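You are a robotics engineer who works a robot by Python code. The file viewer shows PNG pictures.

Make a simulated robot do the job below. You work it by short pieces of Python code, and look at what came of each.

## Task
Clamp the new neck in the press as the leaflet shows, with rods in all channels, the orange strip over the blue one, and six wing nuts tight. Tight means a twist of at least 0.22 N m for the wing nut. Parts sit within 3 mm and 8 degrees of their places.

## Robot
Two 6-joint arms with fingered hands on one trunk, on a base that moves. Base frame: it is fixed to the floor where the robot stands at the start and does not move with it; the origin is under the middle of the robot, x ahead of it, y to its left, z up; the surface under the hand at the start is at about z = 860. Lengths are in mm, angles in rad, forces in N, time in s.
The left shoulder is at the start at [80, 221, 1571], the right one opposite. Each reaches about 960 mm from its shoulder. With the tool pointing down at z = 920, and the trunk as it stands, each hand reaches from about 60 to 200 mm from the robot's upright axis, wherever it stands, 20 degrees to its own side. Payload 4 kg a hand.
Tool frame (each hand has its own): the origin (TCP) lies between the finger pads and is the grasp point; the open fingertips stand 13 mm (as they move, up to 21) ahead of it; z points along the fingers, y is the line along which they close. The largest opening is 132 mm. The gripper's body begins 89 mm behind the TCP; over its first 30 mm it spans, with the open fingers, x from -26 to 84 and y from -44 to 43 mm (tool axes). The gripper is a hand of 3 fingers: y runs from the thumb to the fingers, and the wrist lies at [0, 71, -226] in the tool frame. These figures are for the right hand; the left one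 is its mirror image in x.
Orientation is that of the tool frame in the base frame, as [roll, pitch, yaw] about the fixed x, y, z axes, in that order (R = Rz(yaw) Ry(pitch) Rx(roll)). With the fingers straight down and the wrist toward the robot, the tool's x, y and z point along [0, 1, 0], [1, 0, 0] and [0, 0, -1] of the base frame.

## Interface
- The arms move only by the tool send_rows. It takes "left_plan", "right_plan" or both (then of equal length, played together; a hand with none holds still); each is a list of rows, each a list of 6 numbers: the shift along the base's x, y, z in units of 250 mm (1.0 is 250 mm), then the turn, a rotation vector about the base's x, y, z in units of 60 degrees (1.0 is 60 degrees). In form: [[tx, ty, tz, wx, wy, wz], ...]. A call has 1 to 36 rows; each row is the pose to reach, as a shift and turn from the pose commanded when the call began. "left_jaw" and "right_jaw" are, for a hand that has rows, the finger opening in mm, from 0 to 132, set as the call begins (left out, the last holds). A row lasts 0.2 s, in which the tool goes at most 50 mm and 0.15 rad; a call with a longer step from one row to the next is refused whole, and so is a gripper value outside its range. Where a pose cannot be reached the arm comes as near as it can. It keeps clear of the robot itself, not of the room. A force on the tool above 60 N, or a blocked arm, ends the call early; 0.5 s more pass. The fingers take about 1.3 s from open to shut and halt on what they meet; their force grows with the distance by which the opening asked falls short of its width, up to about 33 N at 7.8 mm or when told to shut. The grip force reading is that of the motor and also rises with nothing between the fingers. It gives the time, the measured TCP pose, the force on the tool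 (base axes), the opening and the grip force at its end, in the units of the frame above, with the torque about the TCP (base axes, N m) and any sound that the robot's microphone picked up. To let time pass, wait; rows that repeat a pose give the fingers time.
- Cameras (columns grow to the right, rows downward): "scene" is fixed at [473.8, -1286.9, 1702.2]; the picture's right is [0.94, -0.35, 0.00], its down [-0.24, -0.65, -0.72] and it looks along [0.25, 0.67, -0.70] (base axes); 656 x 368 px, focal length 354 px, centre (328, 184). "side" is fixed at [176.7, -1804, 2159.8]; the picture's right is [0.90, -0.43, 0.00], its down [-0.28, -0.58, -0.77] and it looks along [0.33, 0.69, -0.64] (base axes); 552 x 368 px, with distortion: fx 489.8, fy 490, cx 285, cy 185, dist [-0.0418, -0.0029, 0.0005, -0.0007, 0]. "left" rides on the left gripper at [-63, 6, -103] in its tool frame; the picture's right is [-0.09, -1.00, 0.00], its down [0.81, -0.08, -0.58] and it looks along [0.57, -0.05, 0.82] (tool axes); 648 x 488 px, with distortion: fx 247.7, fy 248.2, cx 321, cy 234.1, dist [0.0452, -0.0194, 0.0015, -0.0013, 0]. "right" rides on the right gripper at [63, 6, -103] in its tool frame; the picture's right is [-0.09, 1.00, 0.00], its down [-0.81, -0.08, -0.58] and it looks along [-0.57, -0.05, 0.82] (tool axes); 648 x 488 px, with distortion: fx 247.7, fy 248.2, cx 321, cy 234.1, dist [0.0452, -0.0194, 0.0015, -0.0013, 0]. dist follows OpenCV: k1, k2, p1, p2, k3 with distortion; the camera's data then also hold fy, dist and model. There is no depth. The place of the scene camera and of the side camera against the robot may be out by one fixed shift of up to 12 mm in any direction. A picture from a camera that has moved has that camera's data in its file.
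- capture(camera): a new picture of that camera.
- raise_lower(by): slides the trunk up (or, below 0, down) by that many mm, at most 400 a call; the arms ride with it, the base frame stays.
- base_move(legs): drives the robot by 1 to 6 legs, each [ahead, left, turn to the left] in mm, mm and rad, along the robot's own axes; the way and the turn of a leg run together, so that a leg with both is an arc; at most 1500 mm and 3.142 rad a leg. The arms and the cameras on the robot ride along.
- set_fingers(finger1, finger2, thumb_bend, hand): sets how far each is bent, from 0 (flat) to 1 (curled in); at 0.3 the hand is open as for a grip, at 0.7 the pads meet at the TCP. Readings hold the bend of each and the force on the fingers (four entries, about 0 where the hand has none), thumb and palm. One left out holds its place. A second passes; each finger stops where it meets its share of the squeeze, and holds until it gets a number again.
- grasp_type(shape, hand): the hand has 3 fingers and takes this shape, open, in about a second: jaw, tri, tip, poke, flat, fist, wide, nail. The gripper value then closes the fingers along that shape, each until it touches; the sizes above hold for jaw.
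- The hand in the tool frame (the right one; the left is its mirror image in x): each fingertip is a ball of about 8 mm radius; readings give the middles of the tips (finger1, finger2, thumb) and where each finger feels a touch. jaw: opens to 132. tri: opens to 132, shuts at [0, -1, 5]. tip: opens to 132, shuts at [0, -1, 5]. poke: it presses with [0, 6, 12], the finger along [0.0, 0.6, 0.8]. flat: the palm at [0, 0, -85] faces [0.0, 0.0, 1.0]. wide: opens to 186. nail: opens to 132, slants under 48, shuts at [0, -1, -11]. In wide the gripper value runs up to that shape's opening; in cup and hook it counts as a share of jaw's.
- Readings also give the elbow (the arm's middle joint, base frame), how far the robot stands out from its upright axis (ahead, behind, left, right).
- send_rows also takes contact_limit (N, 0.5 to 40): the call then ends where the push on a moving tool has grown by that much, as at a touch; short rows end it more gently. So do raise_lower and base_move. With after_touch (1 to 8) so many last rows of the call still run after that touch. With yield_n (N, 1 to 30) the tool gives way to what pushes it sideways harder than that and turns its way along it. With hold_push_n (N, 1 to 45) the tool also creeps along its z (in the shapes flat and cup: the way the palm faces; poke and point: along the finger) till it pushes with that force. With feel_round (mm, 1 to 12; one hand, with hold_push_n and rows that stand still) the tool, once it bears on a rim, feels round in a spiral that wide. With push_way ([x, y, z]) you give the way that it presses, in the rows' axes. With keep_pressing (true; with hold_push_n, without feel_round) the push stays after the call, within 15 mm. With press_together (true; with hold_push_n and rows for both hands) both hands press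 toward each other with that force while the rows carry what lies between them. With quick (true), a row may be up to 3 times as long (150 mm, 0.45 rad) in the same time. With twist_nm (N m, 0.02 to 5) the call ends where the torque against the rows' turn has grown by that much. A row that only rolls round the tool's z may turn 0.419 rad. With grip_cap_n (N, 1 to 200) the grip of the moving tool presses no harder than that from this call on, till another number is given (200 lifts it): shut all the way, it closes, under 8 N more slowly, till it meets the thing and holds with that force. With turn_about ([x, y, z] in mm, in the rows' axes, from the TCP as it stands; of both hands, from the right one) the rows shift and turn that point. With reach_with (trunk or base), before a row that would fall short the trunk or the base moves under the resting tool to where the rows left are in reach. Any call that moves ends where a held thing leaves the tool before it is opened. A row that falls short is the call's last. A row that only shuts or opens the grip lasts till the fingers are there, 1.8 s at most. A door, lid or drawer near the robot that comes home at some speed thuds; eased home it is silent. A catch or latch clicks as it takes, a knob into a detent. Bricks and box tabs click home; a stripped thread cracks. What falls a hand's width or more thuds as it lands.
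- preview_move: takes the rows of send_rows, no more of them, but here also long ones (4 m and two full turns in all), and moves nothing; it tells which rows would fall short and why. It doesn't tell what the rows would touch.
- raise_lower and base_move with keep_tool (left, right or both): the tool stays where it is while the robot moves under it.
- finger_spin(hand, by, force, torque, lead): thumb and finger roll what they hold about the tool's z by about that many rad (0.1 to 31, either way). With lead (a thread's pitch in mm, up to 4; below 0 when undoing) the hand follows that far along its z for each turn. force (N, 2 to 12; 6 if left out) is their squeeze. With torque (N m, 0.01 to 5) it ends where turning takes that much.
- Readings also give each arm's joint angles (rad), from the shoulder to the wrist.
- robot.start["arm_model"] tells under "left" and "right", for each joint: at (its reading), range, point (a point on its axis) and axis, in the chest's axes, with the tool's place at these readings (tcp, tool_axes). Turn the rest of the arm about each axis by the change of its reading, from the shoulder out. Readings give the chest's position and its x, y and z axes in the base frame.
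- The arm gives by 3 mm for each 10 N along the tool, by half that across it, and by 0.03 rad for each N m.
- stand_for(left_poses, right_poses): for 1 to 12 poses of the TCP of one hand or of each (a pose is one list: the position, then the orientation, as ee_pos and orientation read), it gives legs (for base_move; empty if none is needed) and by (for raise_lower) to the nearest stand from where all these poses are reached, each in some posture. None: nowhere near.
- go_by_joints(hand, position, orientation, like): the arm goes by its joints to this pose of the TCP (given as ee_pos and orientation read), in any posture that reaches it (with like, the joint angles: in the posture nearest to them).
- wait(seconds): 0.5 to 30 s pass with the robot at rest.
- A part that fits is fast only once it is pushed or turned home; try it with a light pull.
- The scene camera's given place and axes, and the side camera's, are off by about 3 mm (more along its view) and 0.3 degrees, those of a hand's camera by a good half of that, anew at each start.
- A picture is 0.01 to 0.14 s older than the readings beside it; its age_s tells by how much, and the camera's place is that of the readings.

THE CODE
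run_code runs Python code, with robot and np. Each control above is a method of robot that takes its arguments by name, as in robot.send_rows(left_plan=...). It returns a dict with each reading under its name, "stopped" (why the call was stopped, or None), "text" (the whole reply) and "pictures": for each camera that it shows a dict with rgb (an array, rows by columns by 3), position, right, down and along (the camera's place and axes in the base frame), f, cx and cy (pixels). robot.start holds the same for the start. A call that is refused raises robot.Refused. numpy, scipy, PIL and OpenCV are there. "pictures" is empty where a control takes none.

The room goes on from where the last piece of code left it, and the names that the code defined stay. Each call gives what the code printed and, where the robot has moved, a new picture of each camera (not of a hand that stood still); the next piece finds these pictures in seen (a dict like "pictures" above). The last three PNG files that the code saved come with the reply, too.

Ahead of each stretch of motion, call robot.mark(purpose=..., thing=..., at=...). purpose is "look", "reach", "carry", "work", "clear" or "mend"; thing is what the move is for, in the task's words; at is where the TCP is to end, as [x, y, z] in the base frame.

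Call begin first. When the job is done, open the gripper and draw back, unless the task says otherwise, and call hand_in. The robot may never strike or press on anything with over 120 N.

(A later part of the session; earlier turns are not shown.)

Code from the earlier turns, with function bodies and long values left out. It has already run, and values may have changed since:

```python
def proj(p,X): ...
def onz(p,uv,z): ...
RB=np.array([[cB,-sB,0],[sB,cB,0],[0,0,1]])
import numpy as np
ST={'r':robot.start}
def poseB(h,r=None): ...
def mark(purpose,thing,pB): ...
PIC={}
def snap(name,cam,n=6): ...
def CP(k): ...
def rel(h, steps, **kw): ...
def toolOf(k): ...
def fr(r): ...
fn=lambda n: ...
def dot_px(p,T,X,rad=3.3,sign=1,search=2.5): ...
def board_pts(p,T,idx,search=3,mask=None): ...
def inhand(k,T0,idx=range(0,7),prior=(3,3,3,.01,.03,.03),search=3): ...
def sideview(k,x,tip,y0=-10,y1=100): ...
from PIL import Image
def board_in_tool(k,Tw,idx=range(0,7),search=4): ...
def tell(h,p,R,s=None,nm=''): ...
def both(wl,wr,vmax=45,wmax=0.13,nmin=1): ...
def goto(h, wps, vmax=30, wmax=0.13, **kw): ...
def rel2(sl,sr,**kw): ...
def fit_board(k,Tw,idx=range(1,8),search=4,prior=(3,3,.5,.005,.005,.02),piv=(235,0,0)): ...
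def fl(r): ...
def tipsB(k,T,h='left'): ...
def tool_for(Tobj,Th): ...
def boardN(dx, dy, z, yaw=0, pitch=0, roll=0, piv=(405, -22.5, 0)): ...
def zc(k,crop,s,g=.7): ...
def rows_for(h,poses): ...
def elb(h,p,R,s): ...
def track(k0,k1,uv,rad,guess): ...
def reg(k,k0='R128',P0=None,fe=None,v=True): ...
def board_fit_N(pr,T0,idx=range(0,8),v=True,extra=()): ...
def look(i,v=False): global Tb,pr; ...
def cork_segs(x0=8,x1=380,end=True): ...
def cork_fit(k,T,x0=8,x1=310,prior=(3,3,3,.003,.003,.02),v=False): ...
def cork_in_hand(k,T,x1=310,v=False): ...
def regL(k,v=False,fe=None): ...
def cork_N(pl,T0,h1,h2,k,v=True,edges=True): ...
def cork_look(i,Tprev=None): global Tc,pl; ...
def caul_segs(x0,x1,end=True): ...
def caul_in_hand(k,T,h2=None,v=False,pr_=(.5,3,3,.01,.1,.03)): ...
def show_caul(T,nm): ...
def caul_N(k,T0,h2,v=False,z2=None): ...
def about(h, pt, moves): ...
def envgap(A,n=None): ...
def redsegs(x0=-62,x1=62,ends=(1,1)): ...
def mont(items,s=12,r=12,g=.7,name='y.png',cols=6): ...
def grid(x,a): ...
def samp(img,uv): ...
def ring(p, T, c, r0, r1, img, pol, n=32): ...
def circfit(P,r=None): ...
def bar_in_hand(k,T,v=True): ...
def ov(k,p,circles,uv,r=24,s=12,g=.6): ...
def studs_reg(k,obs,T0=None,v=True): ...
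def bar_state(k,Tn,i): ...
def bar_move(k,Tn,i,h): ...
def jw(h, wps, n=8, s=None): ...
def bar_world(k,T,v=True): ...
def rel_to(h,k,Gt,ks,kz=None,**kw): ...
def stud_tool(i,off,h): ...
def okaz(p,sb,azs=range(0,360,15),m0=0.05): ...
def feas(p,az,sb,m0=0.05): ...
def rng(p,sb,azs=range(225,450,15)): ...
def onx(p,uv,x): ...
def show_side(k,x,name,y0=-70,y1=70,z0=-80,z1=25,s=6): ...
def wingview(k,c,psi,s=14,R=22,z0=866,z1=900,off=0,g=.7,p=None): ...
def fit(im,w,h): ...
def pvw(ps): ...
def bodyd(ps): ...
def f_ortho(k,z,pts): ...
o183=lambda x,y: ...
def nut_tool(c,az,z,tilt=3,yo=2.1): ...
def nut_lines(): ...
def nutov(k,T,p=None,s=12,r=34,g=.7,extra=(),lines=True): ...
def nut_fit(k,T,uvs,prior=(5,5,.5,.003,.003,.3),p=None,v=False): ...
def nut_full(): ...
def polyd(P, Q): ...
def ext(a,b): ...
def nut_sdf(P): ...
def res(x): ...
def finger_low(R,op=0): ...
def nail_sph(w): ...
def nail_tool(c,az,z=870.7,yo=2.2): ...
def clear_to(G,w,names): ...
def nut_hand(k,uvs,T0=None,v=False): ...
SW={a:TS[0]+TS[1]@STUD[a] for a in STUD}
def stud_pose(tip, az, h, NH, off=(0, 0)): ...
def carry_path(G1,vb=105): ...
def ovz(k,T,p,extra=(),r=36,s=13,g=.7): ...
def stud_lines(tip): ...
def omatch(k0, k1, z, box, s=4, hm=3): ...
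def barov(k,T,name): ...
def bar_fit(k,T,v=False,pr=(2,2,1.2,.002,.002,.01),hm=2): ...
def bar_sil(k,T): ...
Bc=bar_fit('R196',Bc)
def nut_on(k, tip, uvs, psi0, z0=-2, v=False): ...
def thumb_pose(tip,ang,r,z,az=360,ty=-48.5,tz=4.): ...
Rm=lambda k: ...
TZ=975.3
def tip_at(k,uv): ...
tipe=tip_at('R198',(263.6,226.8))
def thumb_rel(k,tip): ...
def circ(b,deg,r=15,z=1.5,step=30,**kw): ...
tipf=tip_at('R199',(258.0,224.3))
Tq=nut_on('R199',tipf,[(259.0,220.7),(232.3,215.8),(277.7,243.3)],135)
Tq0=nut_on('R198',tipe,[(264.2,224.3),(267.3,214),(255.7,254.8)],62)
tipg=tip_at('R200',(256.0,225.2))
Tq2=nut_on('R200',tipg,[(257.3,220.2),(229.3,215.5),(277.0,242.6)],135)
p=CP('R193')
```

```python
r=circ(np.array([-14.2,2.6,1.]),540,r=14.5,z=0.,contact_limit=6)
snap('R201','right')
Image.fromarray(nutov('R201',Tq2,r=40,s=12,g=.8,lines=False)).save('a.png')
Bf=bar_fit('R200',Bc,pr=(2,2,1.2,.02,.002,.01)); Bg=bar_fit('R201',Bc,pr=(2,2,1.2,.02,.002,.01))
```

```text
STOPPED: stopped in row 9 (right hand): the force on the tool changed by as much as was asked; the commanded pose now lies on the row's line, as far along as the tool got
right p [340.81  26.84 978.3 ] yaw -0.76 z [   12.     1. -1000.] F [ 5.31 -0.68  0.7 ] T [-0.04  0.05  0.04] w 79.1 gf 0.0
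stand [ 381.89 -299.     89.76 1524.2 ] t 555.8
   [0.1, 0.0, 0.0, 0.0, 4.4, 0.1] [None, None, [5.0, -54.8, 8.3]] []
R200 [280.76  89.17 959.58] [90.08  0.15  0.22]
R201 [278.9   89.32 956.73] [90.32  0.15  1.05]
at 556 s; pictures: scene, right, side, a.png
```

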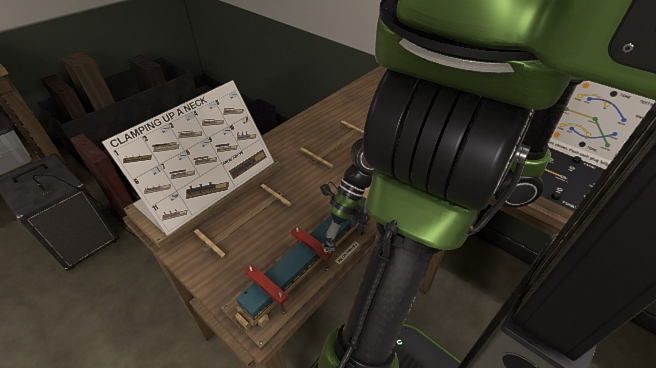

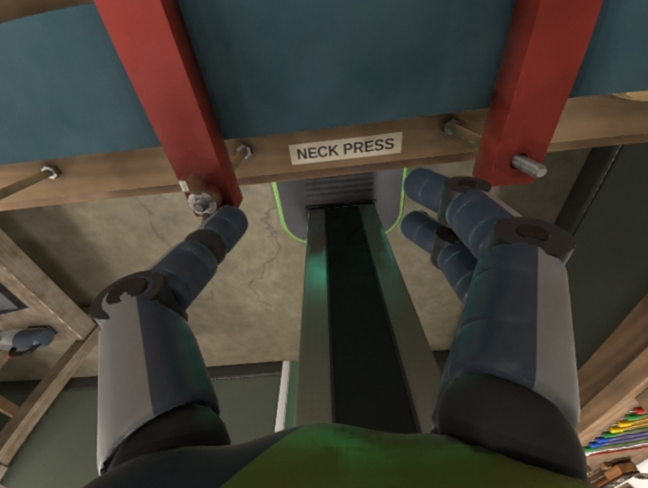

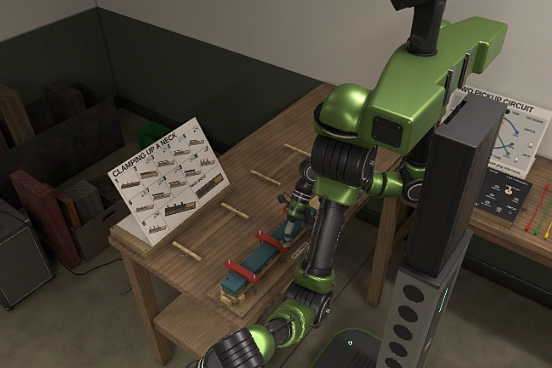

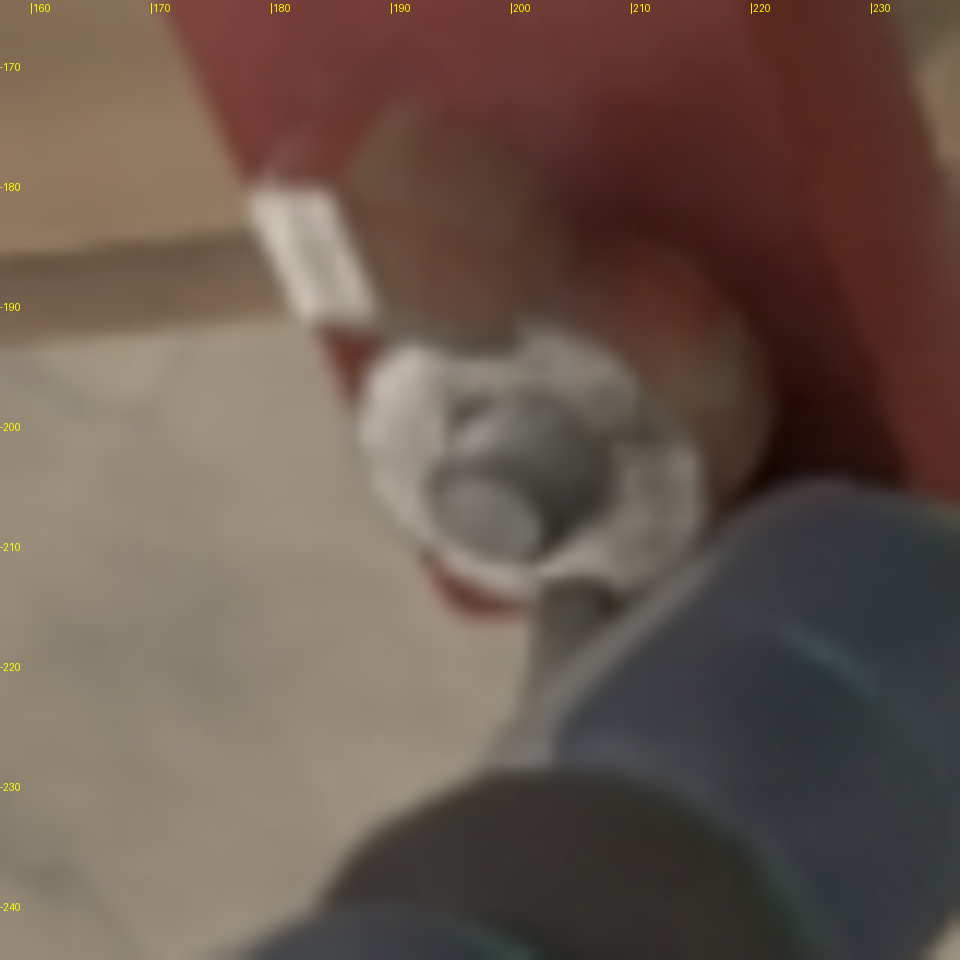

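```python
tiph=tip_at('R201',(197.8,207.7)); print(tiph)
Tq3=nut_on('R201',tiph,[(202.0,203.0),(183.8,186),None],95)
b=thumb_rel('R201',tiph)
for k,t,uv in (('R201',tiph,(198.5,216.2)),): print(k,[np.round(onz(CP(k),uv,TZ-h)-t,1) for h in (15,16,17)])
snap('S201','scene',12); snap('D201','side',12)
Image.fromarray(np.concatenate([nutov('R201',Tq3,r=32,s=10,g=.8,extra=stud_lines(tiph)[:1]+[Tq3[0]+nut_full()[1]@Tq3[1].T]),zc('S201',(280,210,344,274),10,.7)],1)).save('a.png')
print(ST['r']['text'])
```

```text
[282.05  37.32 975.3 ]
R201 boss top - tip -4.95  gap over bar 1.05  psi 87.7  off [ 0.07 -0.13] res [-0.2  0.4 -0.  -0.5  0.3 -0.5]
thumb rel tip [ 10.6 -11.4  -1.5] r 15.6 ang -47
R201 [array([-10.7, -12.7, -15. ]), array([-11.3, -13.2, -16. ]), array([-12. , -13.7, -17. ])]
clock: 555.8
left_ee_pos: [248.0, -1303.6, 1146.2]
left_orientation: [-3.141, 0.003, 1.006]
left_force: [0.5, 0.6, 0.5]
left_torque: [0.0, -0.01, 0.0]
left_width: 71.1
left_finger_force: 0.1
left_shape: jaw
left_bend: [0.49, 0.48, 0.48]
left_finger forces: [0.0, 0.0, 0.1, 0.0, 0.0, 0.0]
left_fingertips: [[-12.8, 42.9, 5.4], [12.1, 43.6, 4.3], [-0.4, -45.5, 4.6]]
left_joint angles: [1.712, 0.335, 0.0, 1.927, 0.675, -1.878, 2.288]
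left_elbow: [543.9, -1169.3, 1184.9]
right_ee_pos: [716.0, -777.8, 978.3]
right_orientation: [3.13, -0.001, 2.048]
right_force: [5.0, 1.9, 0.7]
right_torque: [-0.06, 0.03, 0.04]
right_width: 79.1
right_finger_force: 0.0
right_shape: nail
right_bend: [0.46, 0.46, 0.47]
right_finger forces: [0.1, 0.0, 0.0, 0.0, 4.4, 0.1]
right_fingertips: [[12.1, 47.8, 5.5], [-12.4, 47.9, 5.6], [-0.4, -48.3, 3.5]]
right_touch: [-, -, [5.0, -54.8, 8.3]]
right_joint angles: [-0.67, -0.178, 0.0, 2.025, 0.527, -1.398, 2.276]
right_elbow: [1087.7, -880.1, 1147.9]
right joints allow a turn about the tool's z of: [0.524, -0.873]
trunk travel left (down, up): [-777.0, 63.0]
robot x, y, heading: [903.9, -1043.5, 2.057]
stands out: [413.0, 290.0, 779.0, 320.0]
chest position: [902.7, -1043.4, 1524.2]
chest axes: [[-0.4673, 0.8841, -0.0004], [-0.8841, -0.4673, -0.0011], [-0.0011, -0.0001, 1.0]]
stopped in row 9 (right hand): the force on the tool changed by as much as was asked; the commanded pose now lies on the row's line, as far along as the tool got
at 556 s; pictures: a.png
```

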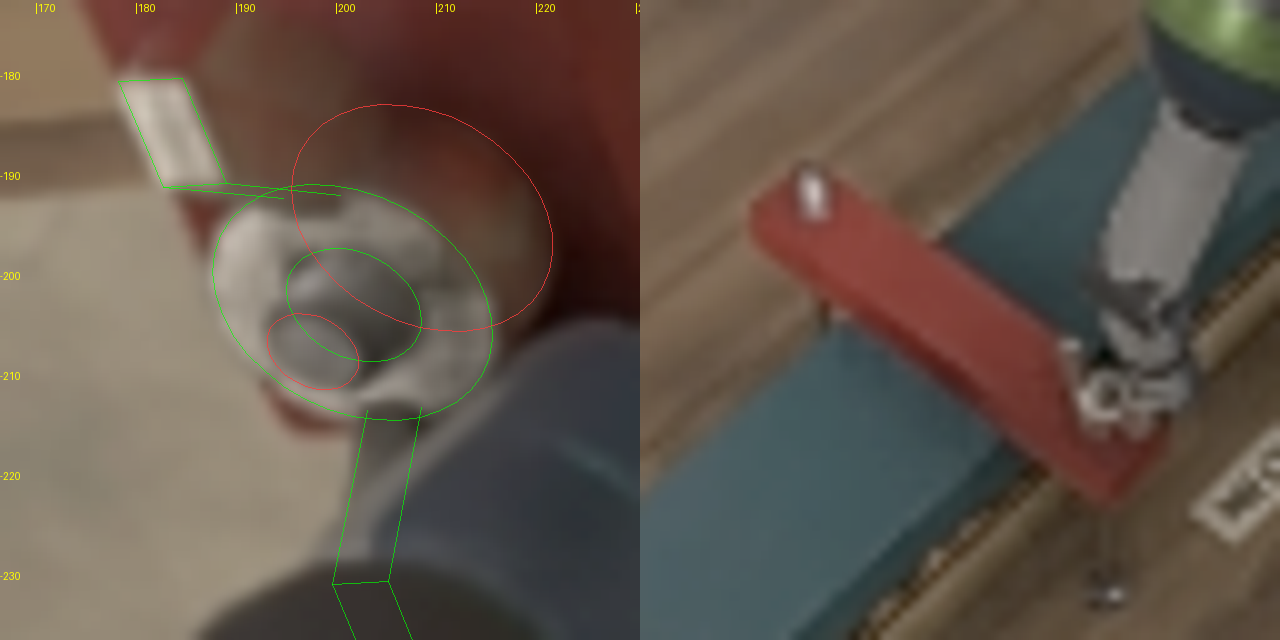

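```python
r=circ(np.array([10.6,-11.4,-1.3]),502,r=15.5,z=1.2,contact_limit=10)
snap('R202','right')
Image.fromarray(nutov('R202',Tq2,r=40,s=12,g=.8,lines=False)).save('a.png')
snap('S202','scene',12)
Image.fromarray(np.concatenate([zc('S201',(280,210,344,274),8,.7),zc('S202',(280,210,344,274),8,.7)],1)).save('b.png')
```

```text
STOPPED: stopped in row 16 (right hand): the force on the tool changed by as much as was asked; the commanded pose now lies on the row's line, as far along as the tool got
right p [326.5   26.77 983.2 ] yaw -0.30 z [   17.    -0. -1000.] F [ 1.79 -1.75 -0.3 ] T [-0.05 -0.03  0.09] w 84.8 gf 0.1
stand [ 379.9  -299.75   89.78 1523.2 ] t 561.3
   [0.1, 0.0, 0.1, 0.1, 2.1, 0.1] [None, None, [8.6, -58.1, 3.2]] []
at 562 s; pictures: scene, right, side, a.png, b.png
```

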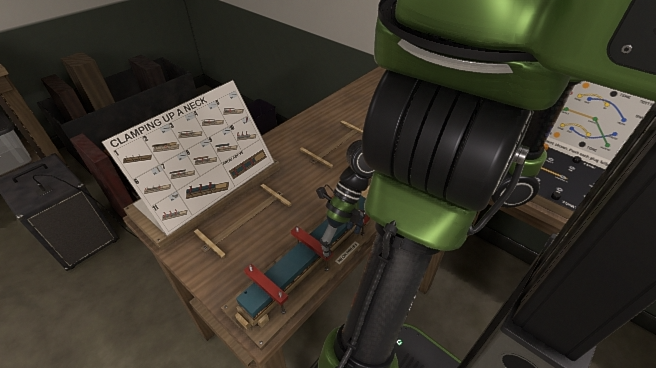

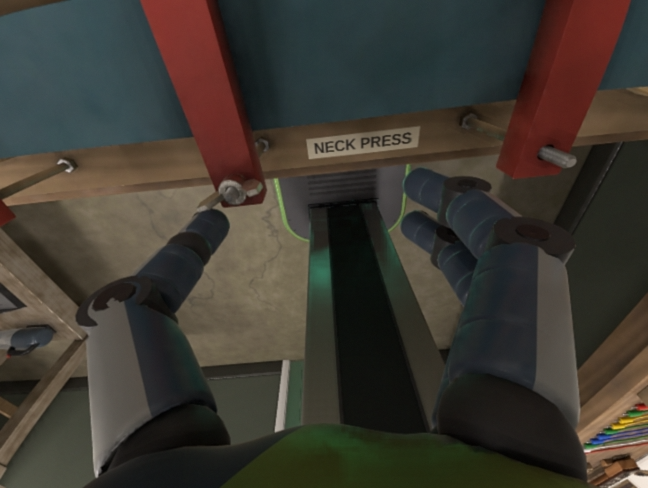

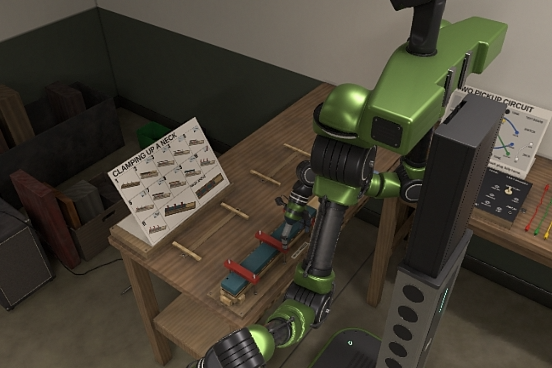

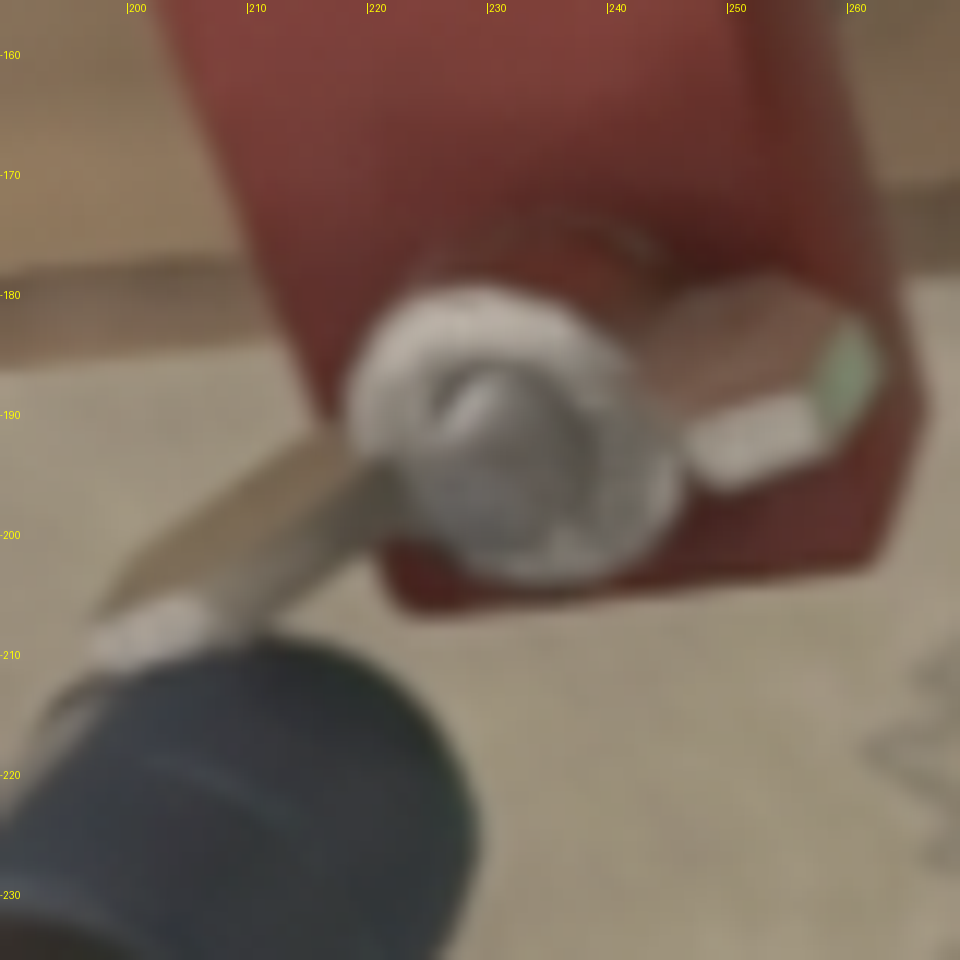

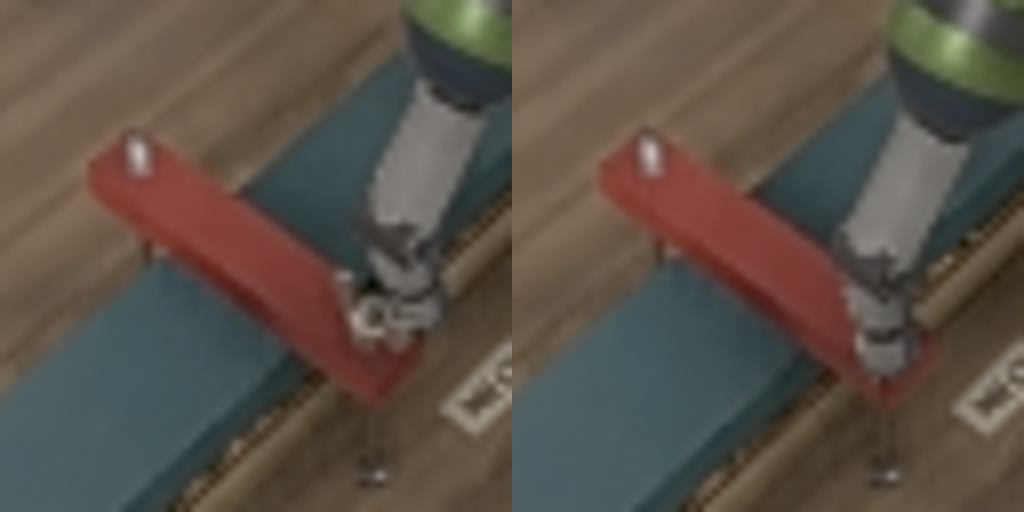

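```python
tipi=tip_at('R202',(229.0,197.0)); print(tipi)
Tq4=nut_on('R202',tipi,[(232.0,191.7),(252.3,192.2),(202.0,208.2)],25)
print(ST['r']['right_fingertips'],ST['r']['right_bend'])
G=toolOf('R202'); print(G[0]+G[1]@np.array(ST['r']['right_fingertips'][2])-tipi, G[0]+G[1]@np.array(ST['r']['right_touch'][2])-tipi)
Image.fromarray(nutov('R202',Tq4,r=40,s=12,g=.8,extra=stud_lines(tipi)[:1]+[Tq4[0]+nut_full()[1]@Tq4[1].T])).save('a.png')
a=PIC['S201']['rgb'].astype(float); b_=PIC['S202']['rgb'].astype(float)
d=(b_-a)[215:250,285:320].mean(2); Image.fromarray(np.clip(128+4*d,0,255).astype(np.uint8)).resize((490,490),Image.NEAREST).save('b.png')
```

```text
[281.93  38.26 975.3 ]
R202 boss top - tip -5.23  gap over bar 0.77  psi 12.4  off [0.05 0.14] res [-0.1  1.3 -0.6 -0.1  0.6 -0.8  0.2  0.6]
[[12.1, 47.8, 5.5], [-12.4, 47.9, 5.6], [-0.1, -55.4, 2.8]] [0.46, 0.46, 0.43]
[-11.21 -14.     3.07] [-13.87  -5.29   2.64]
at 562 s; pictures: a.png, b.png
```

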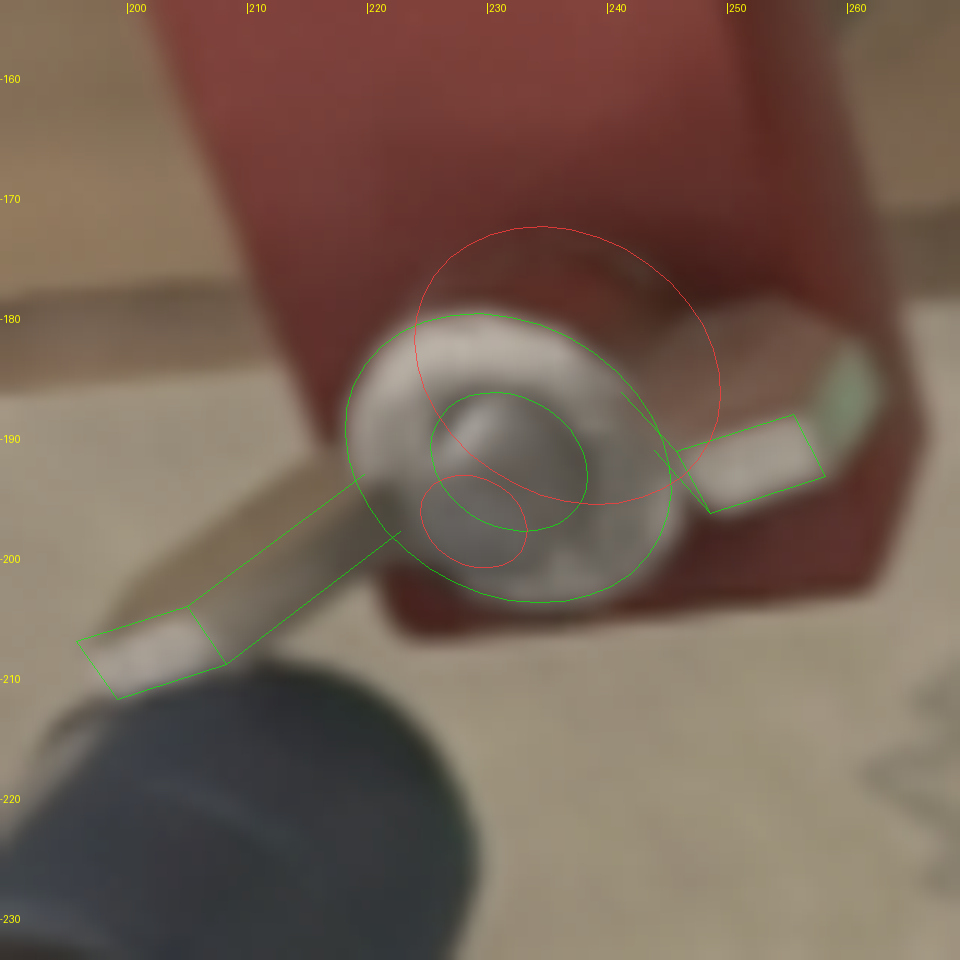

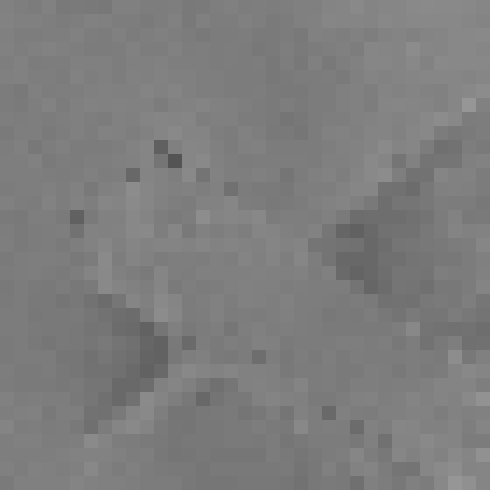

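```python
def torq(r,tip,G=None):
    F=RB.T@np.array(r.get('right_mean force',r['right_force'])); Tq=RB.T@np.array(r['right_torque']); P=(G or poseB('right'))[0]
    F1=RB.T@np.array(r['right_force']); d=(P-tip)/1000
    o='F %s  axis torque (F/T) %.3f'%(np.round(F,1),Tq[2]+d[0]*F[1]-d[1]*F[0])
    t=r.get('right_touch')
    if t and t[2] is not None:
        G=G or poseB('right'); c=(G[0]+G[1]@np.array(t[2])-tip); o+='  by touch %.3f at %s'%((c[0]*F[1]-c[1]*F[0])/1000,np.round(c,1))
    print(o)
r=rel('right',[[1,1,-1],[2,2,-2],[2,3,-2],[2,3,-2],[2,3,-2],[2,3,-2]])
snap('R203','right'); torq(r,tipi,toolOf('R203')); print(r['right_fingertips'],r['right_finger forces'])
Image.fromarray(nutov('R203',Tq4,r=40,s=12,g=.8)).save('a.png')
```

```text
right p [327.86  29.33 980.  ] yaw -0.24 z [   11.    -2. -1000.] F [-0.6  -2.18  3.1 ] T [-0.03  0.09  0.11] w 80.6 gf 0.2
stand [ 381.54 -300.29   89.75 1523.7 ] t 563.0
  meanF [-0.32 -2.42  1.79]
F [-0.3 -2.4  1.8]  axis torque (F/T) -0.005  by touch 0.007 at [-3.7 -5.5 -2.4]
[[12.1, 47.8, 5.5], [-12.4, 47.9, 5.6], [0.0, -47.9, 5.1]] [0.1, 0.1, 0.0, 0.0, 3.7, 0.1]
at 563 s; pictures: scene, right, side, a.png
```

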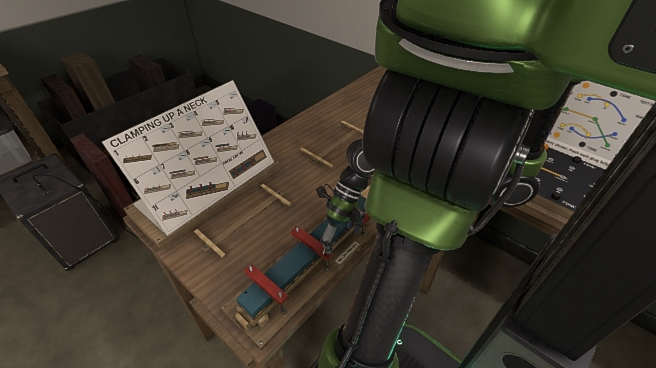

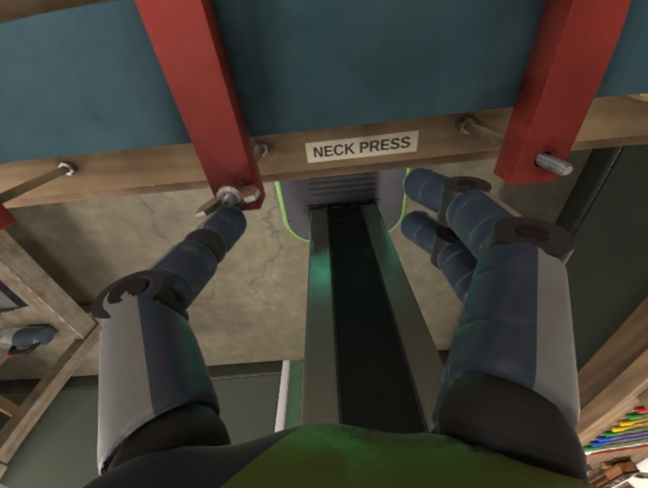

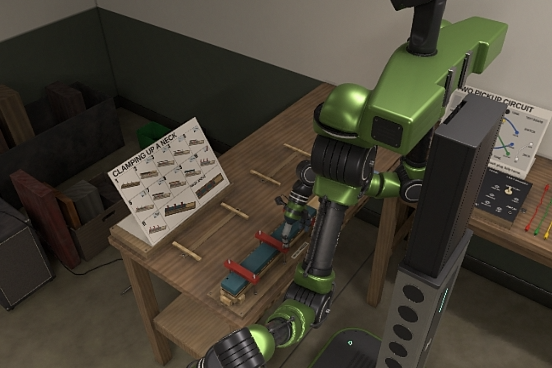

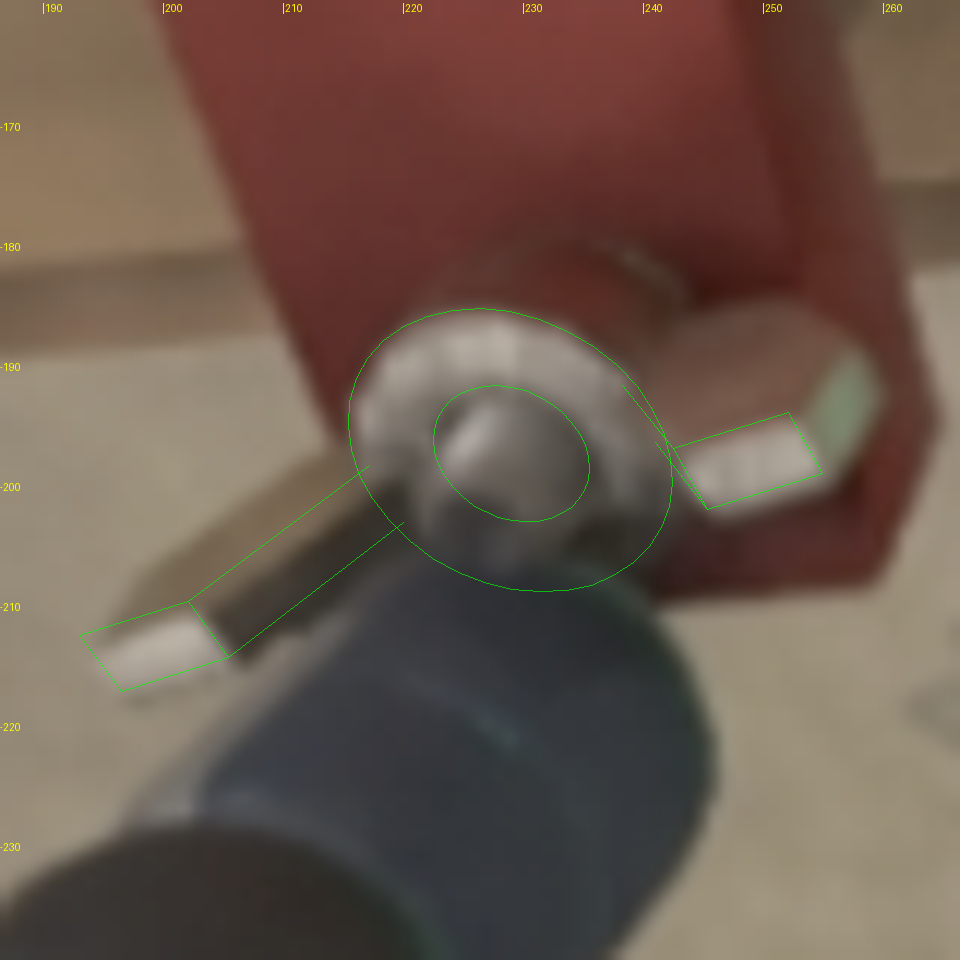

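```python
G=toolOf('R203'); tipj=tipi+[.4,-.5,0]; b=G[0]+G[1]@np.array(ST['r']['right_fingertips'][2])-tipj; print(b)
tg=np.array([-9.8,-11.9,0.3])-b; pd=np.array([-.21,.98,0]); print(tg)
r=rel('right',[tg*.5-pd,tg,tg+pd*1.5]+[tg+pd*3]*4)
snap('R204','right'); torq(r,tipj,toolOf('R204')); print(r['right_fingertips'],r['right_finger forces'])
Image.fromarray(nutov('R204',Tq4,r=40,s=12,g=.8)).save('a.png')
```

```text
[ -2.09 -11.04   0.08]
[-7.71 -0.86  0.22]
right p [318.93  30.02 979.7 ] yaw -0.24 z [   19.     2. -1000.] F [ 0.99 -3.02  0.3 ] T [-0.03 -0.01  0.13] w 80.3 gf 0.0
stand [ 381.59 -300.2    89.76 1523.7 ] t 564.5
  meanF [ 2.12 -3.41 -0.17]
F [ 2.1 -3.4 -0.2]  axis torque (F/T) 0.023  by touch 0.043 at [-11.4  -2.    0.7]
[[12.1, 47.8, 5.5], [-12.4, 47.9, 5.6], [0.2, -48.7, 3.5]] [0.0, 0.1, 0.1, 0.1, 3.2, 0.0]
at 565 s; pictures: scene, right, side, a.png
```

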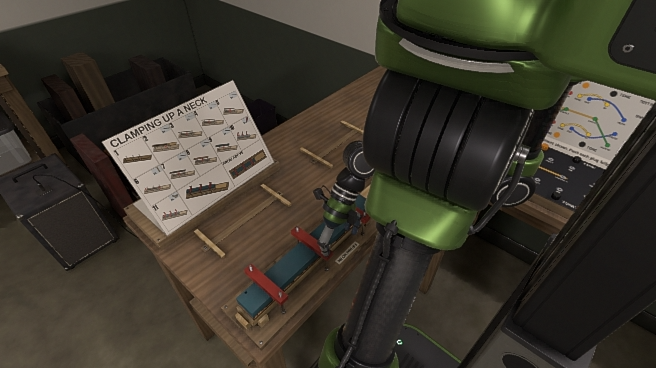

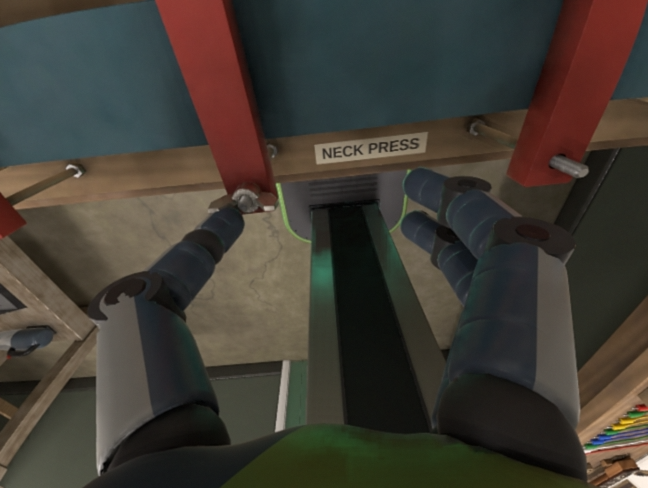

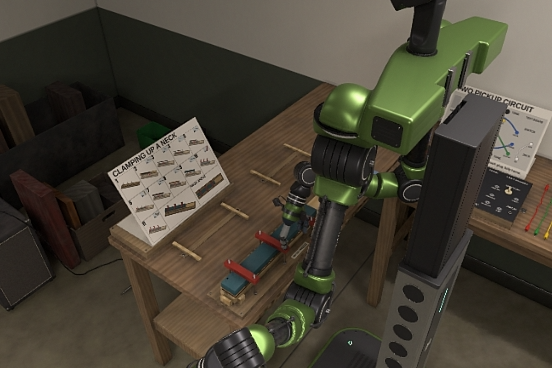

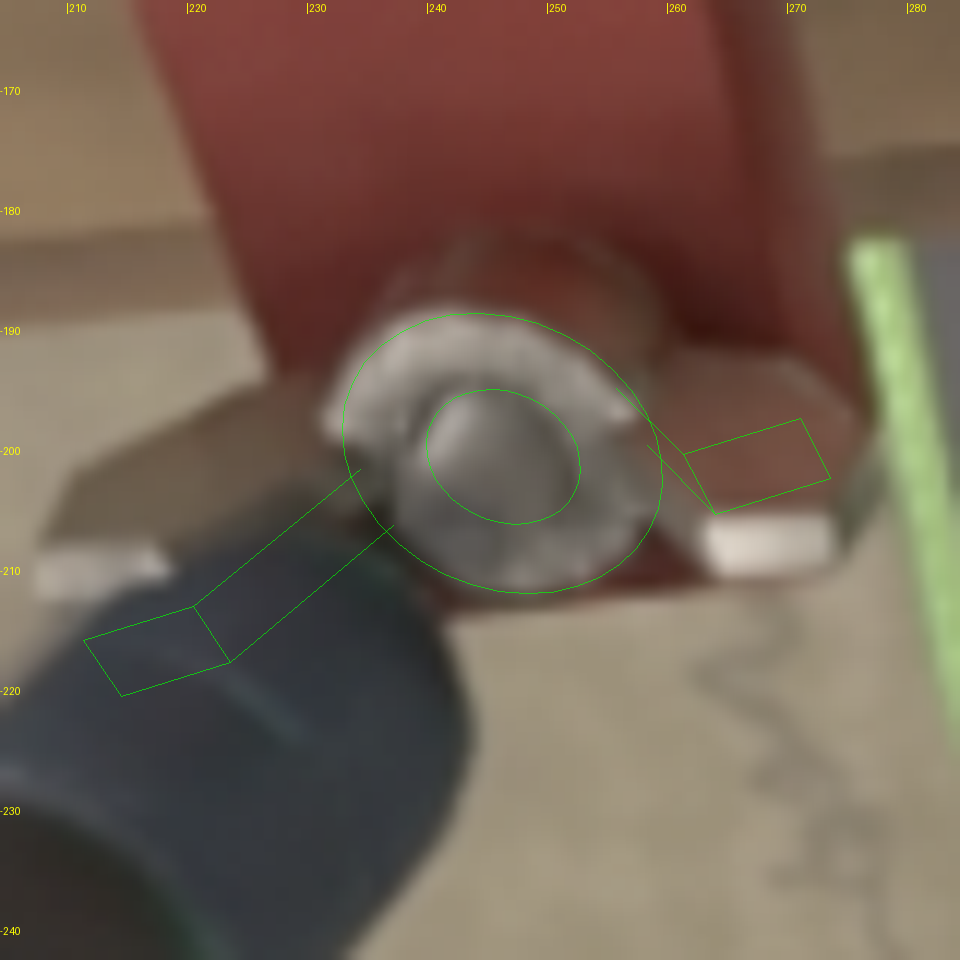

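```python
Tq5=nut_on('R204',tipj,[(246.2,200.3),(268.3,207.8),(213,210.0)],0)
b=thumb_rel('R204',tipj)
r=circ(b,360,r=14.5,z=-.8,contact_limit=14)
snap('R205','right'); torq(r,tipj,toolOf('R205')); print(r['right_fingertips'])
snap('S205','scene',12)
def sdiff(k0,k1,box=(280,210,344,274)):
    a=PIC[k0]['rgb'].astype(float); b_=PIC[k1]['rgb'].astype(float); d=(b_-a)[box[1]:box[3],box[0]:box[2]]; d=d[...,0]-d[...,1]
    return np.concatenate([zc(k1,box,8,.7),np.array(Image.fromarray(np.clip(128+5*d,0,255).astype(np.uint8)).resize(((box[2]-box[0])*8,(box[3]-box[1])*8),Image.NEAREST).convert('RGB'))],1)
Image.fromarray(sdiff('S201','S205')).save('b.png')
Image.fromarray(nutov('R205',Tq5,r=40,s=12,g=.8,lines=False)).save('a.png')
```

```text
R204 boss top - tip -5.52  gap over bar 0.48  psi -3.6  off [-0.86  0.67] res [-2.   0.5  2.2  0.4  1.8  0.2 -3.5  2.7]
thumb rel tip [-11.5  -8.9  -0.1] r 14.5 ang -142
right p [318.76  30.34 979.4 ] yaw -0.24 z [   19.     2. -1000.] F [ 0.6  -2.48 -0.9 ] T [-0.03  0.01  0.15] w 84.5 gf 0.0
stand [ 381.33 -299.84   89.77 1523.7 ] t 568.8
   [0.0, 0.0, 0.0, 0.1, 2.3, 0.1] [None, None, [6.8, -54.0, 3.1]] []
F [ 0.6 -2.5 -0.9]  axis torque (F/T) 0.064  by touch 0.043 at [-17.   -1.6   0.6]
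[[12.1, 47.8, 5.5], [-12.4, 47.9, 5.6], [-0.3, -54.4, 4.8]]
at 569 s; pictures: scene, right, side, b.png, a.png
```

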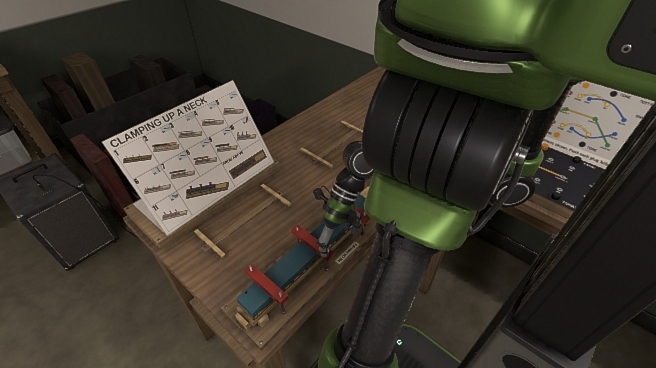

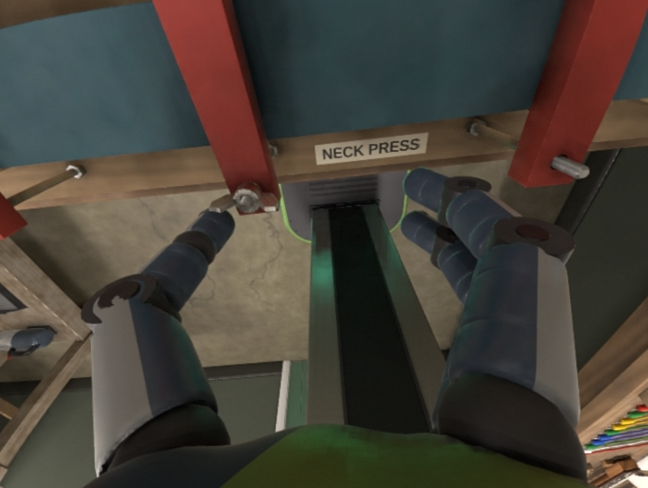

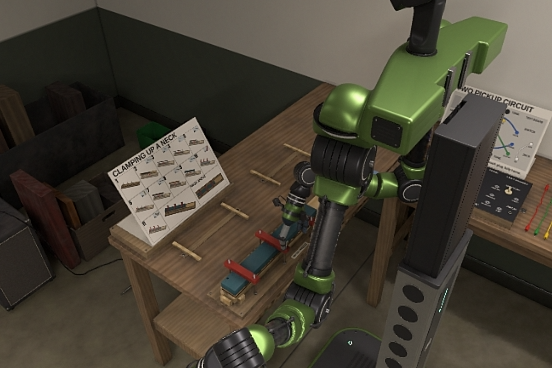

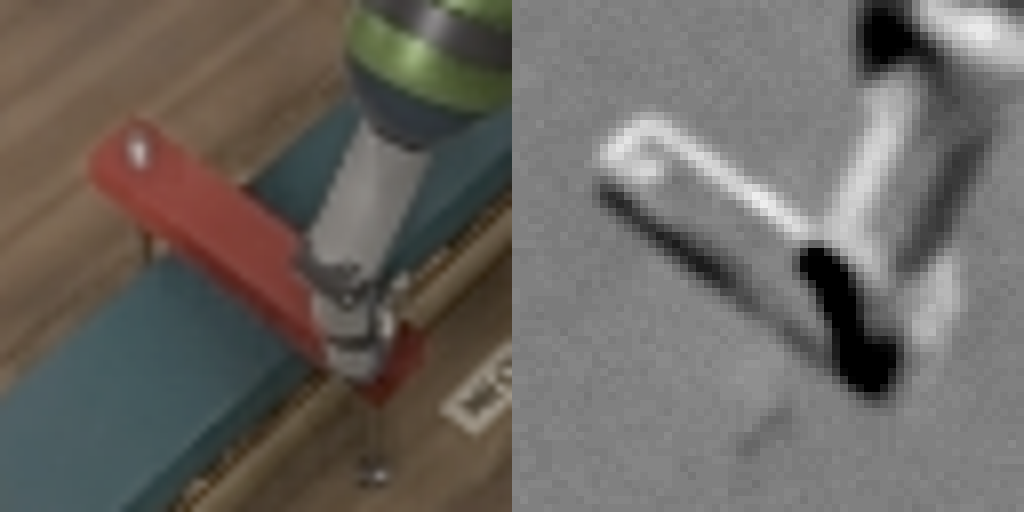

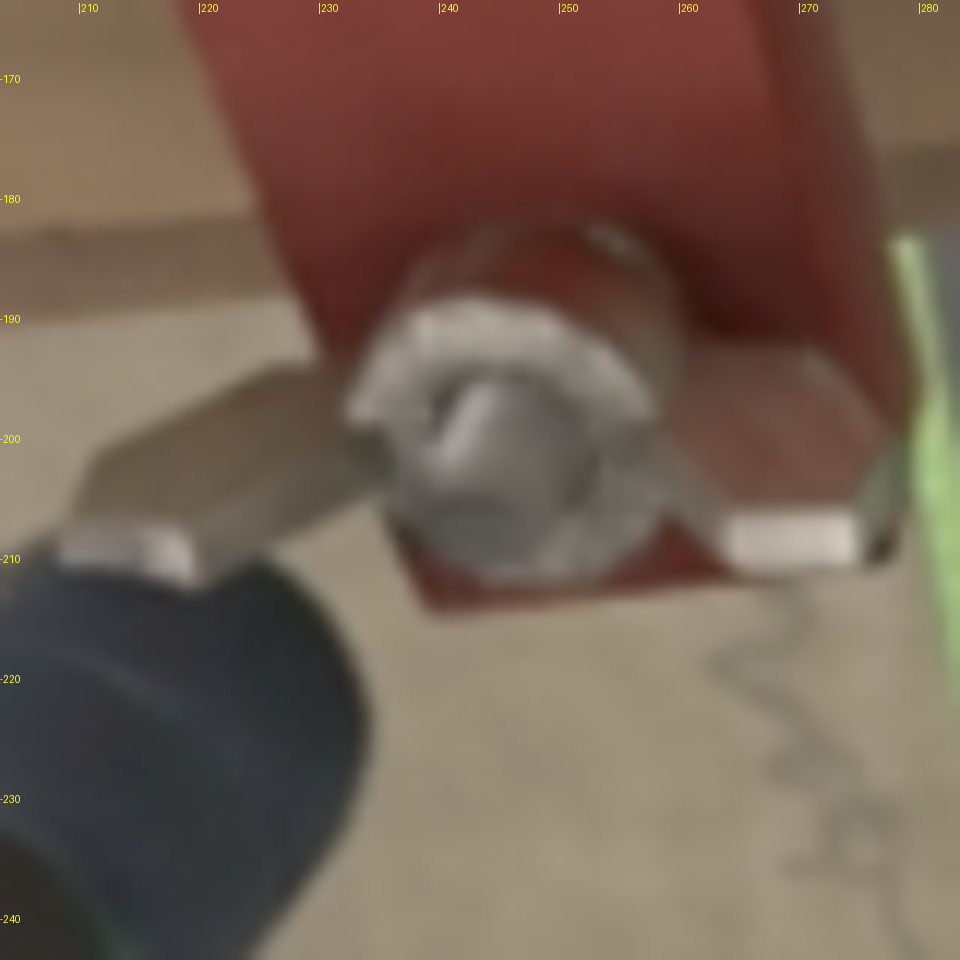

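```python
from scipy.ndimage import map_coordinates, gaussian_filter
def bar_lift(k0,k1,i,j):
    # vertical shift of the bar near stud (i,j) between two scene pictures, mm
    p=CP(k0); c=SW[(i,j)]+[-1.5,(-1 if j else 1)*6,-22]; uv=proj(p,c); dz=proj(p,c+[0,0,1.])-uv
    f=lambda k:gaussian_filter((lambda a:(a[...,0]-a[...,1])/(a.sum(2)+30)*300)(PIC[k]['rgb'].astype(float)),.6)
    A,B=f(k0),f(k1); X,Y=np.meshgrid(np.arange(-10,11)+uv[0],np.arange(-10,9)+uv[1]); a=map_coordinates(A,[Y,X],order=3)
    e=[(np.std(map_coordinates(B,[Y+dz[1]*t,X+dz[0]*t],order=3)-a),t) for t in np.arange(-3,8,.05)]
    return round(min(e)[1],2),round(min(e)[0],2),np.round(uv),np.round(dz,2)
print(bar_lift('S201','S205',1,1),bar_lift('S201','S202',1,1),bar_lift('S201','S205',0,1))
b=thumb_rel('R205',tipj)
```

```text
(np.float64(5.5), np.float64(4.74), array([301., 231.]), array([-0.02, -0.23])) (np.float64(0.25), np.float64(1.11), array([301., 231.]), array([-0.02, -0.23])) (np.float64(0.75), np.float64(1.9), array([255., 271.]), array([-0.06, -0.23]))
thumb rel tip [-11.7  -8.4  -0.4] r 14.4 ang -144
at 569 s; pictures: none, as the robot has not moved
```

```python
mark('mend','wing nut',poseB('right')[0])
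r=circ(b,-(103+335),r=14.5,z=-.5,contact_limit=14)
snap('R206','right'); print(r['right_fingertips'])
snap('S206','scene',12); print(bar_lift('S201','S206',1,1))
Image.fromarray(sdiff('S201','S206')).save('b.png')
Image.fromarray(nutov('R206',Tq5,r=40,s=12,g=.8,lines=False)).save('a.png')
```

```text
STOPPED: stopped in row 6 (right hand): the force on the tool changed by as much as was asked; the commanded pose now lies on the row's line, as far along as the tool got
right p [343.73  30.38 978.1 ] yaw 0.97 z [   16.   -12. -1000.] F [ 0.21 -2.15  1.  ] T [-0.   -0.02  0.1 ] w 77.1 gf 0.0
stand [ 380.76 -297.72   89.73 1525.2 ] t 570.9
   [0.0, 0.0, 0.0, 0.0, 1.8, 0.0] [None, None, [8.2, -45.6, 1.5]] []
[[12.1, 47.8, 5.5], [-12.4, 47.9, 5.6], [-0.1, -46.2, 4.7]]
(np.float64(5.4), np.float64(4.68), array([301., 231.]), array([-0.02, -0.23]))
at 571 s; pictures: scene, right, side, b.png, a.png
```

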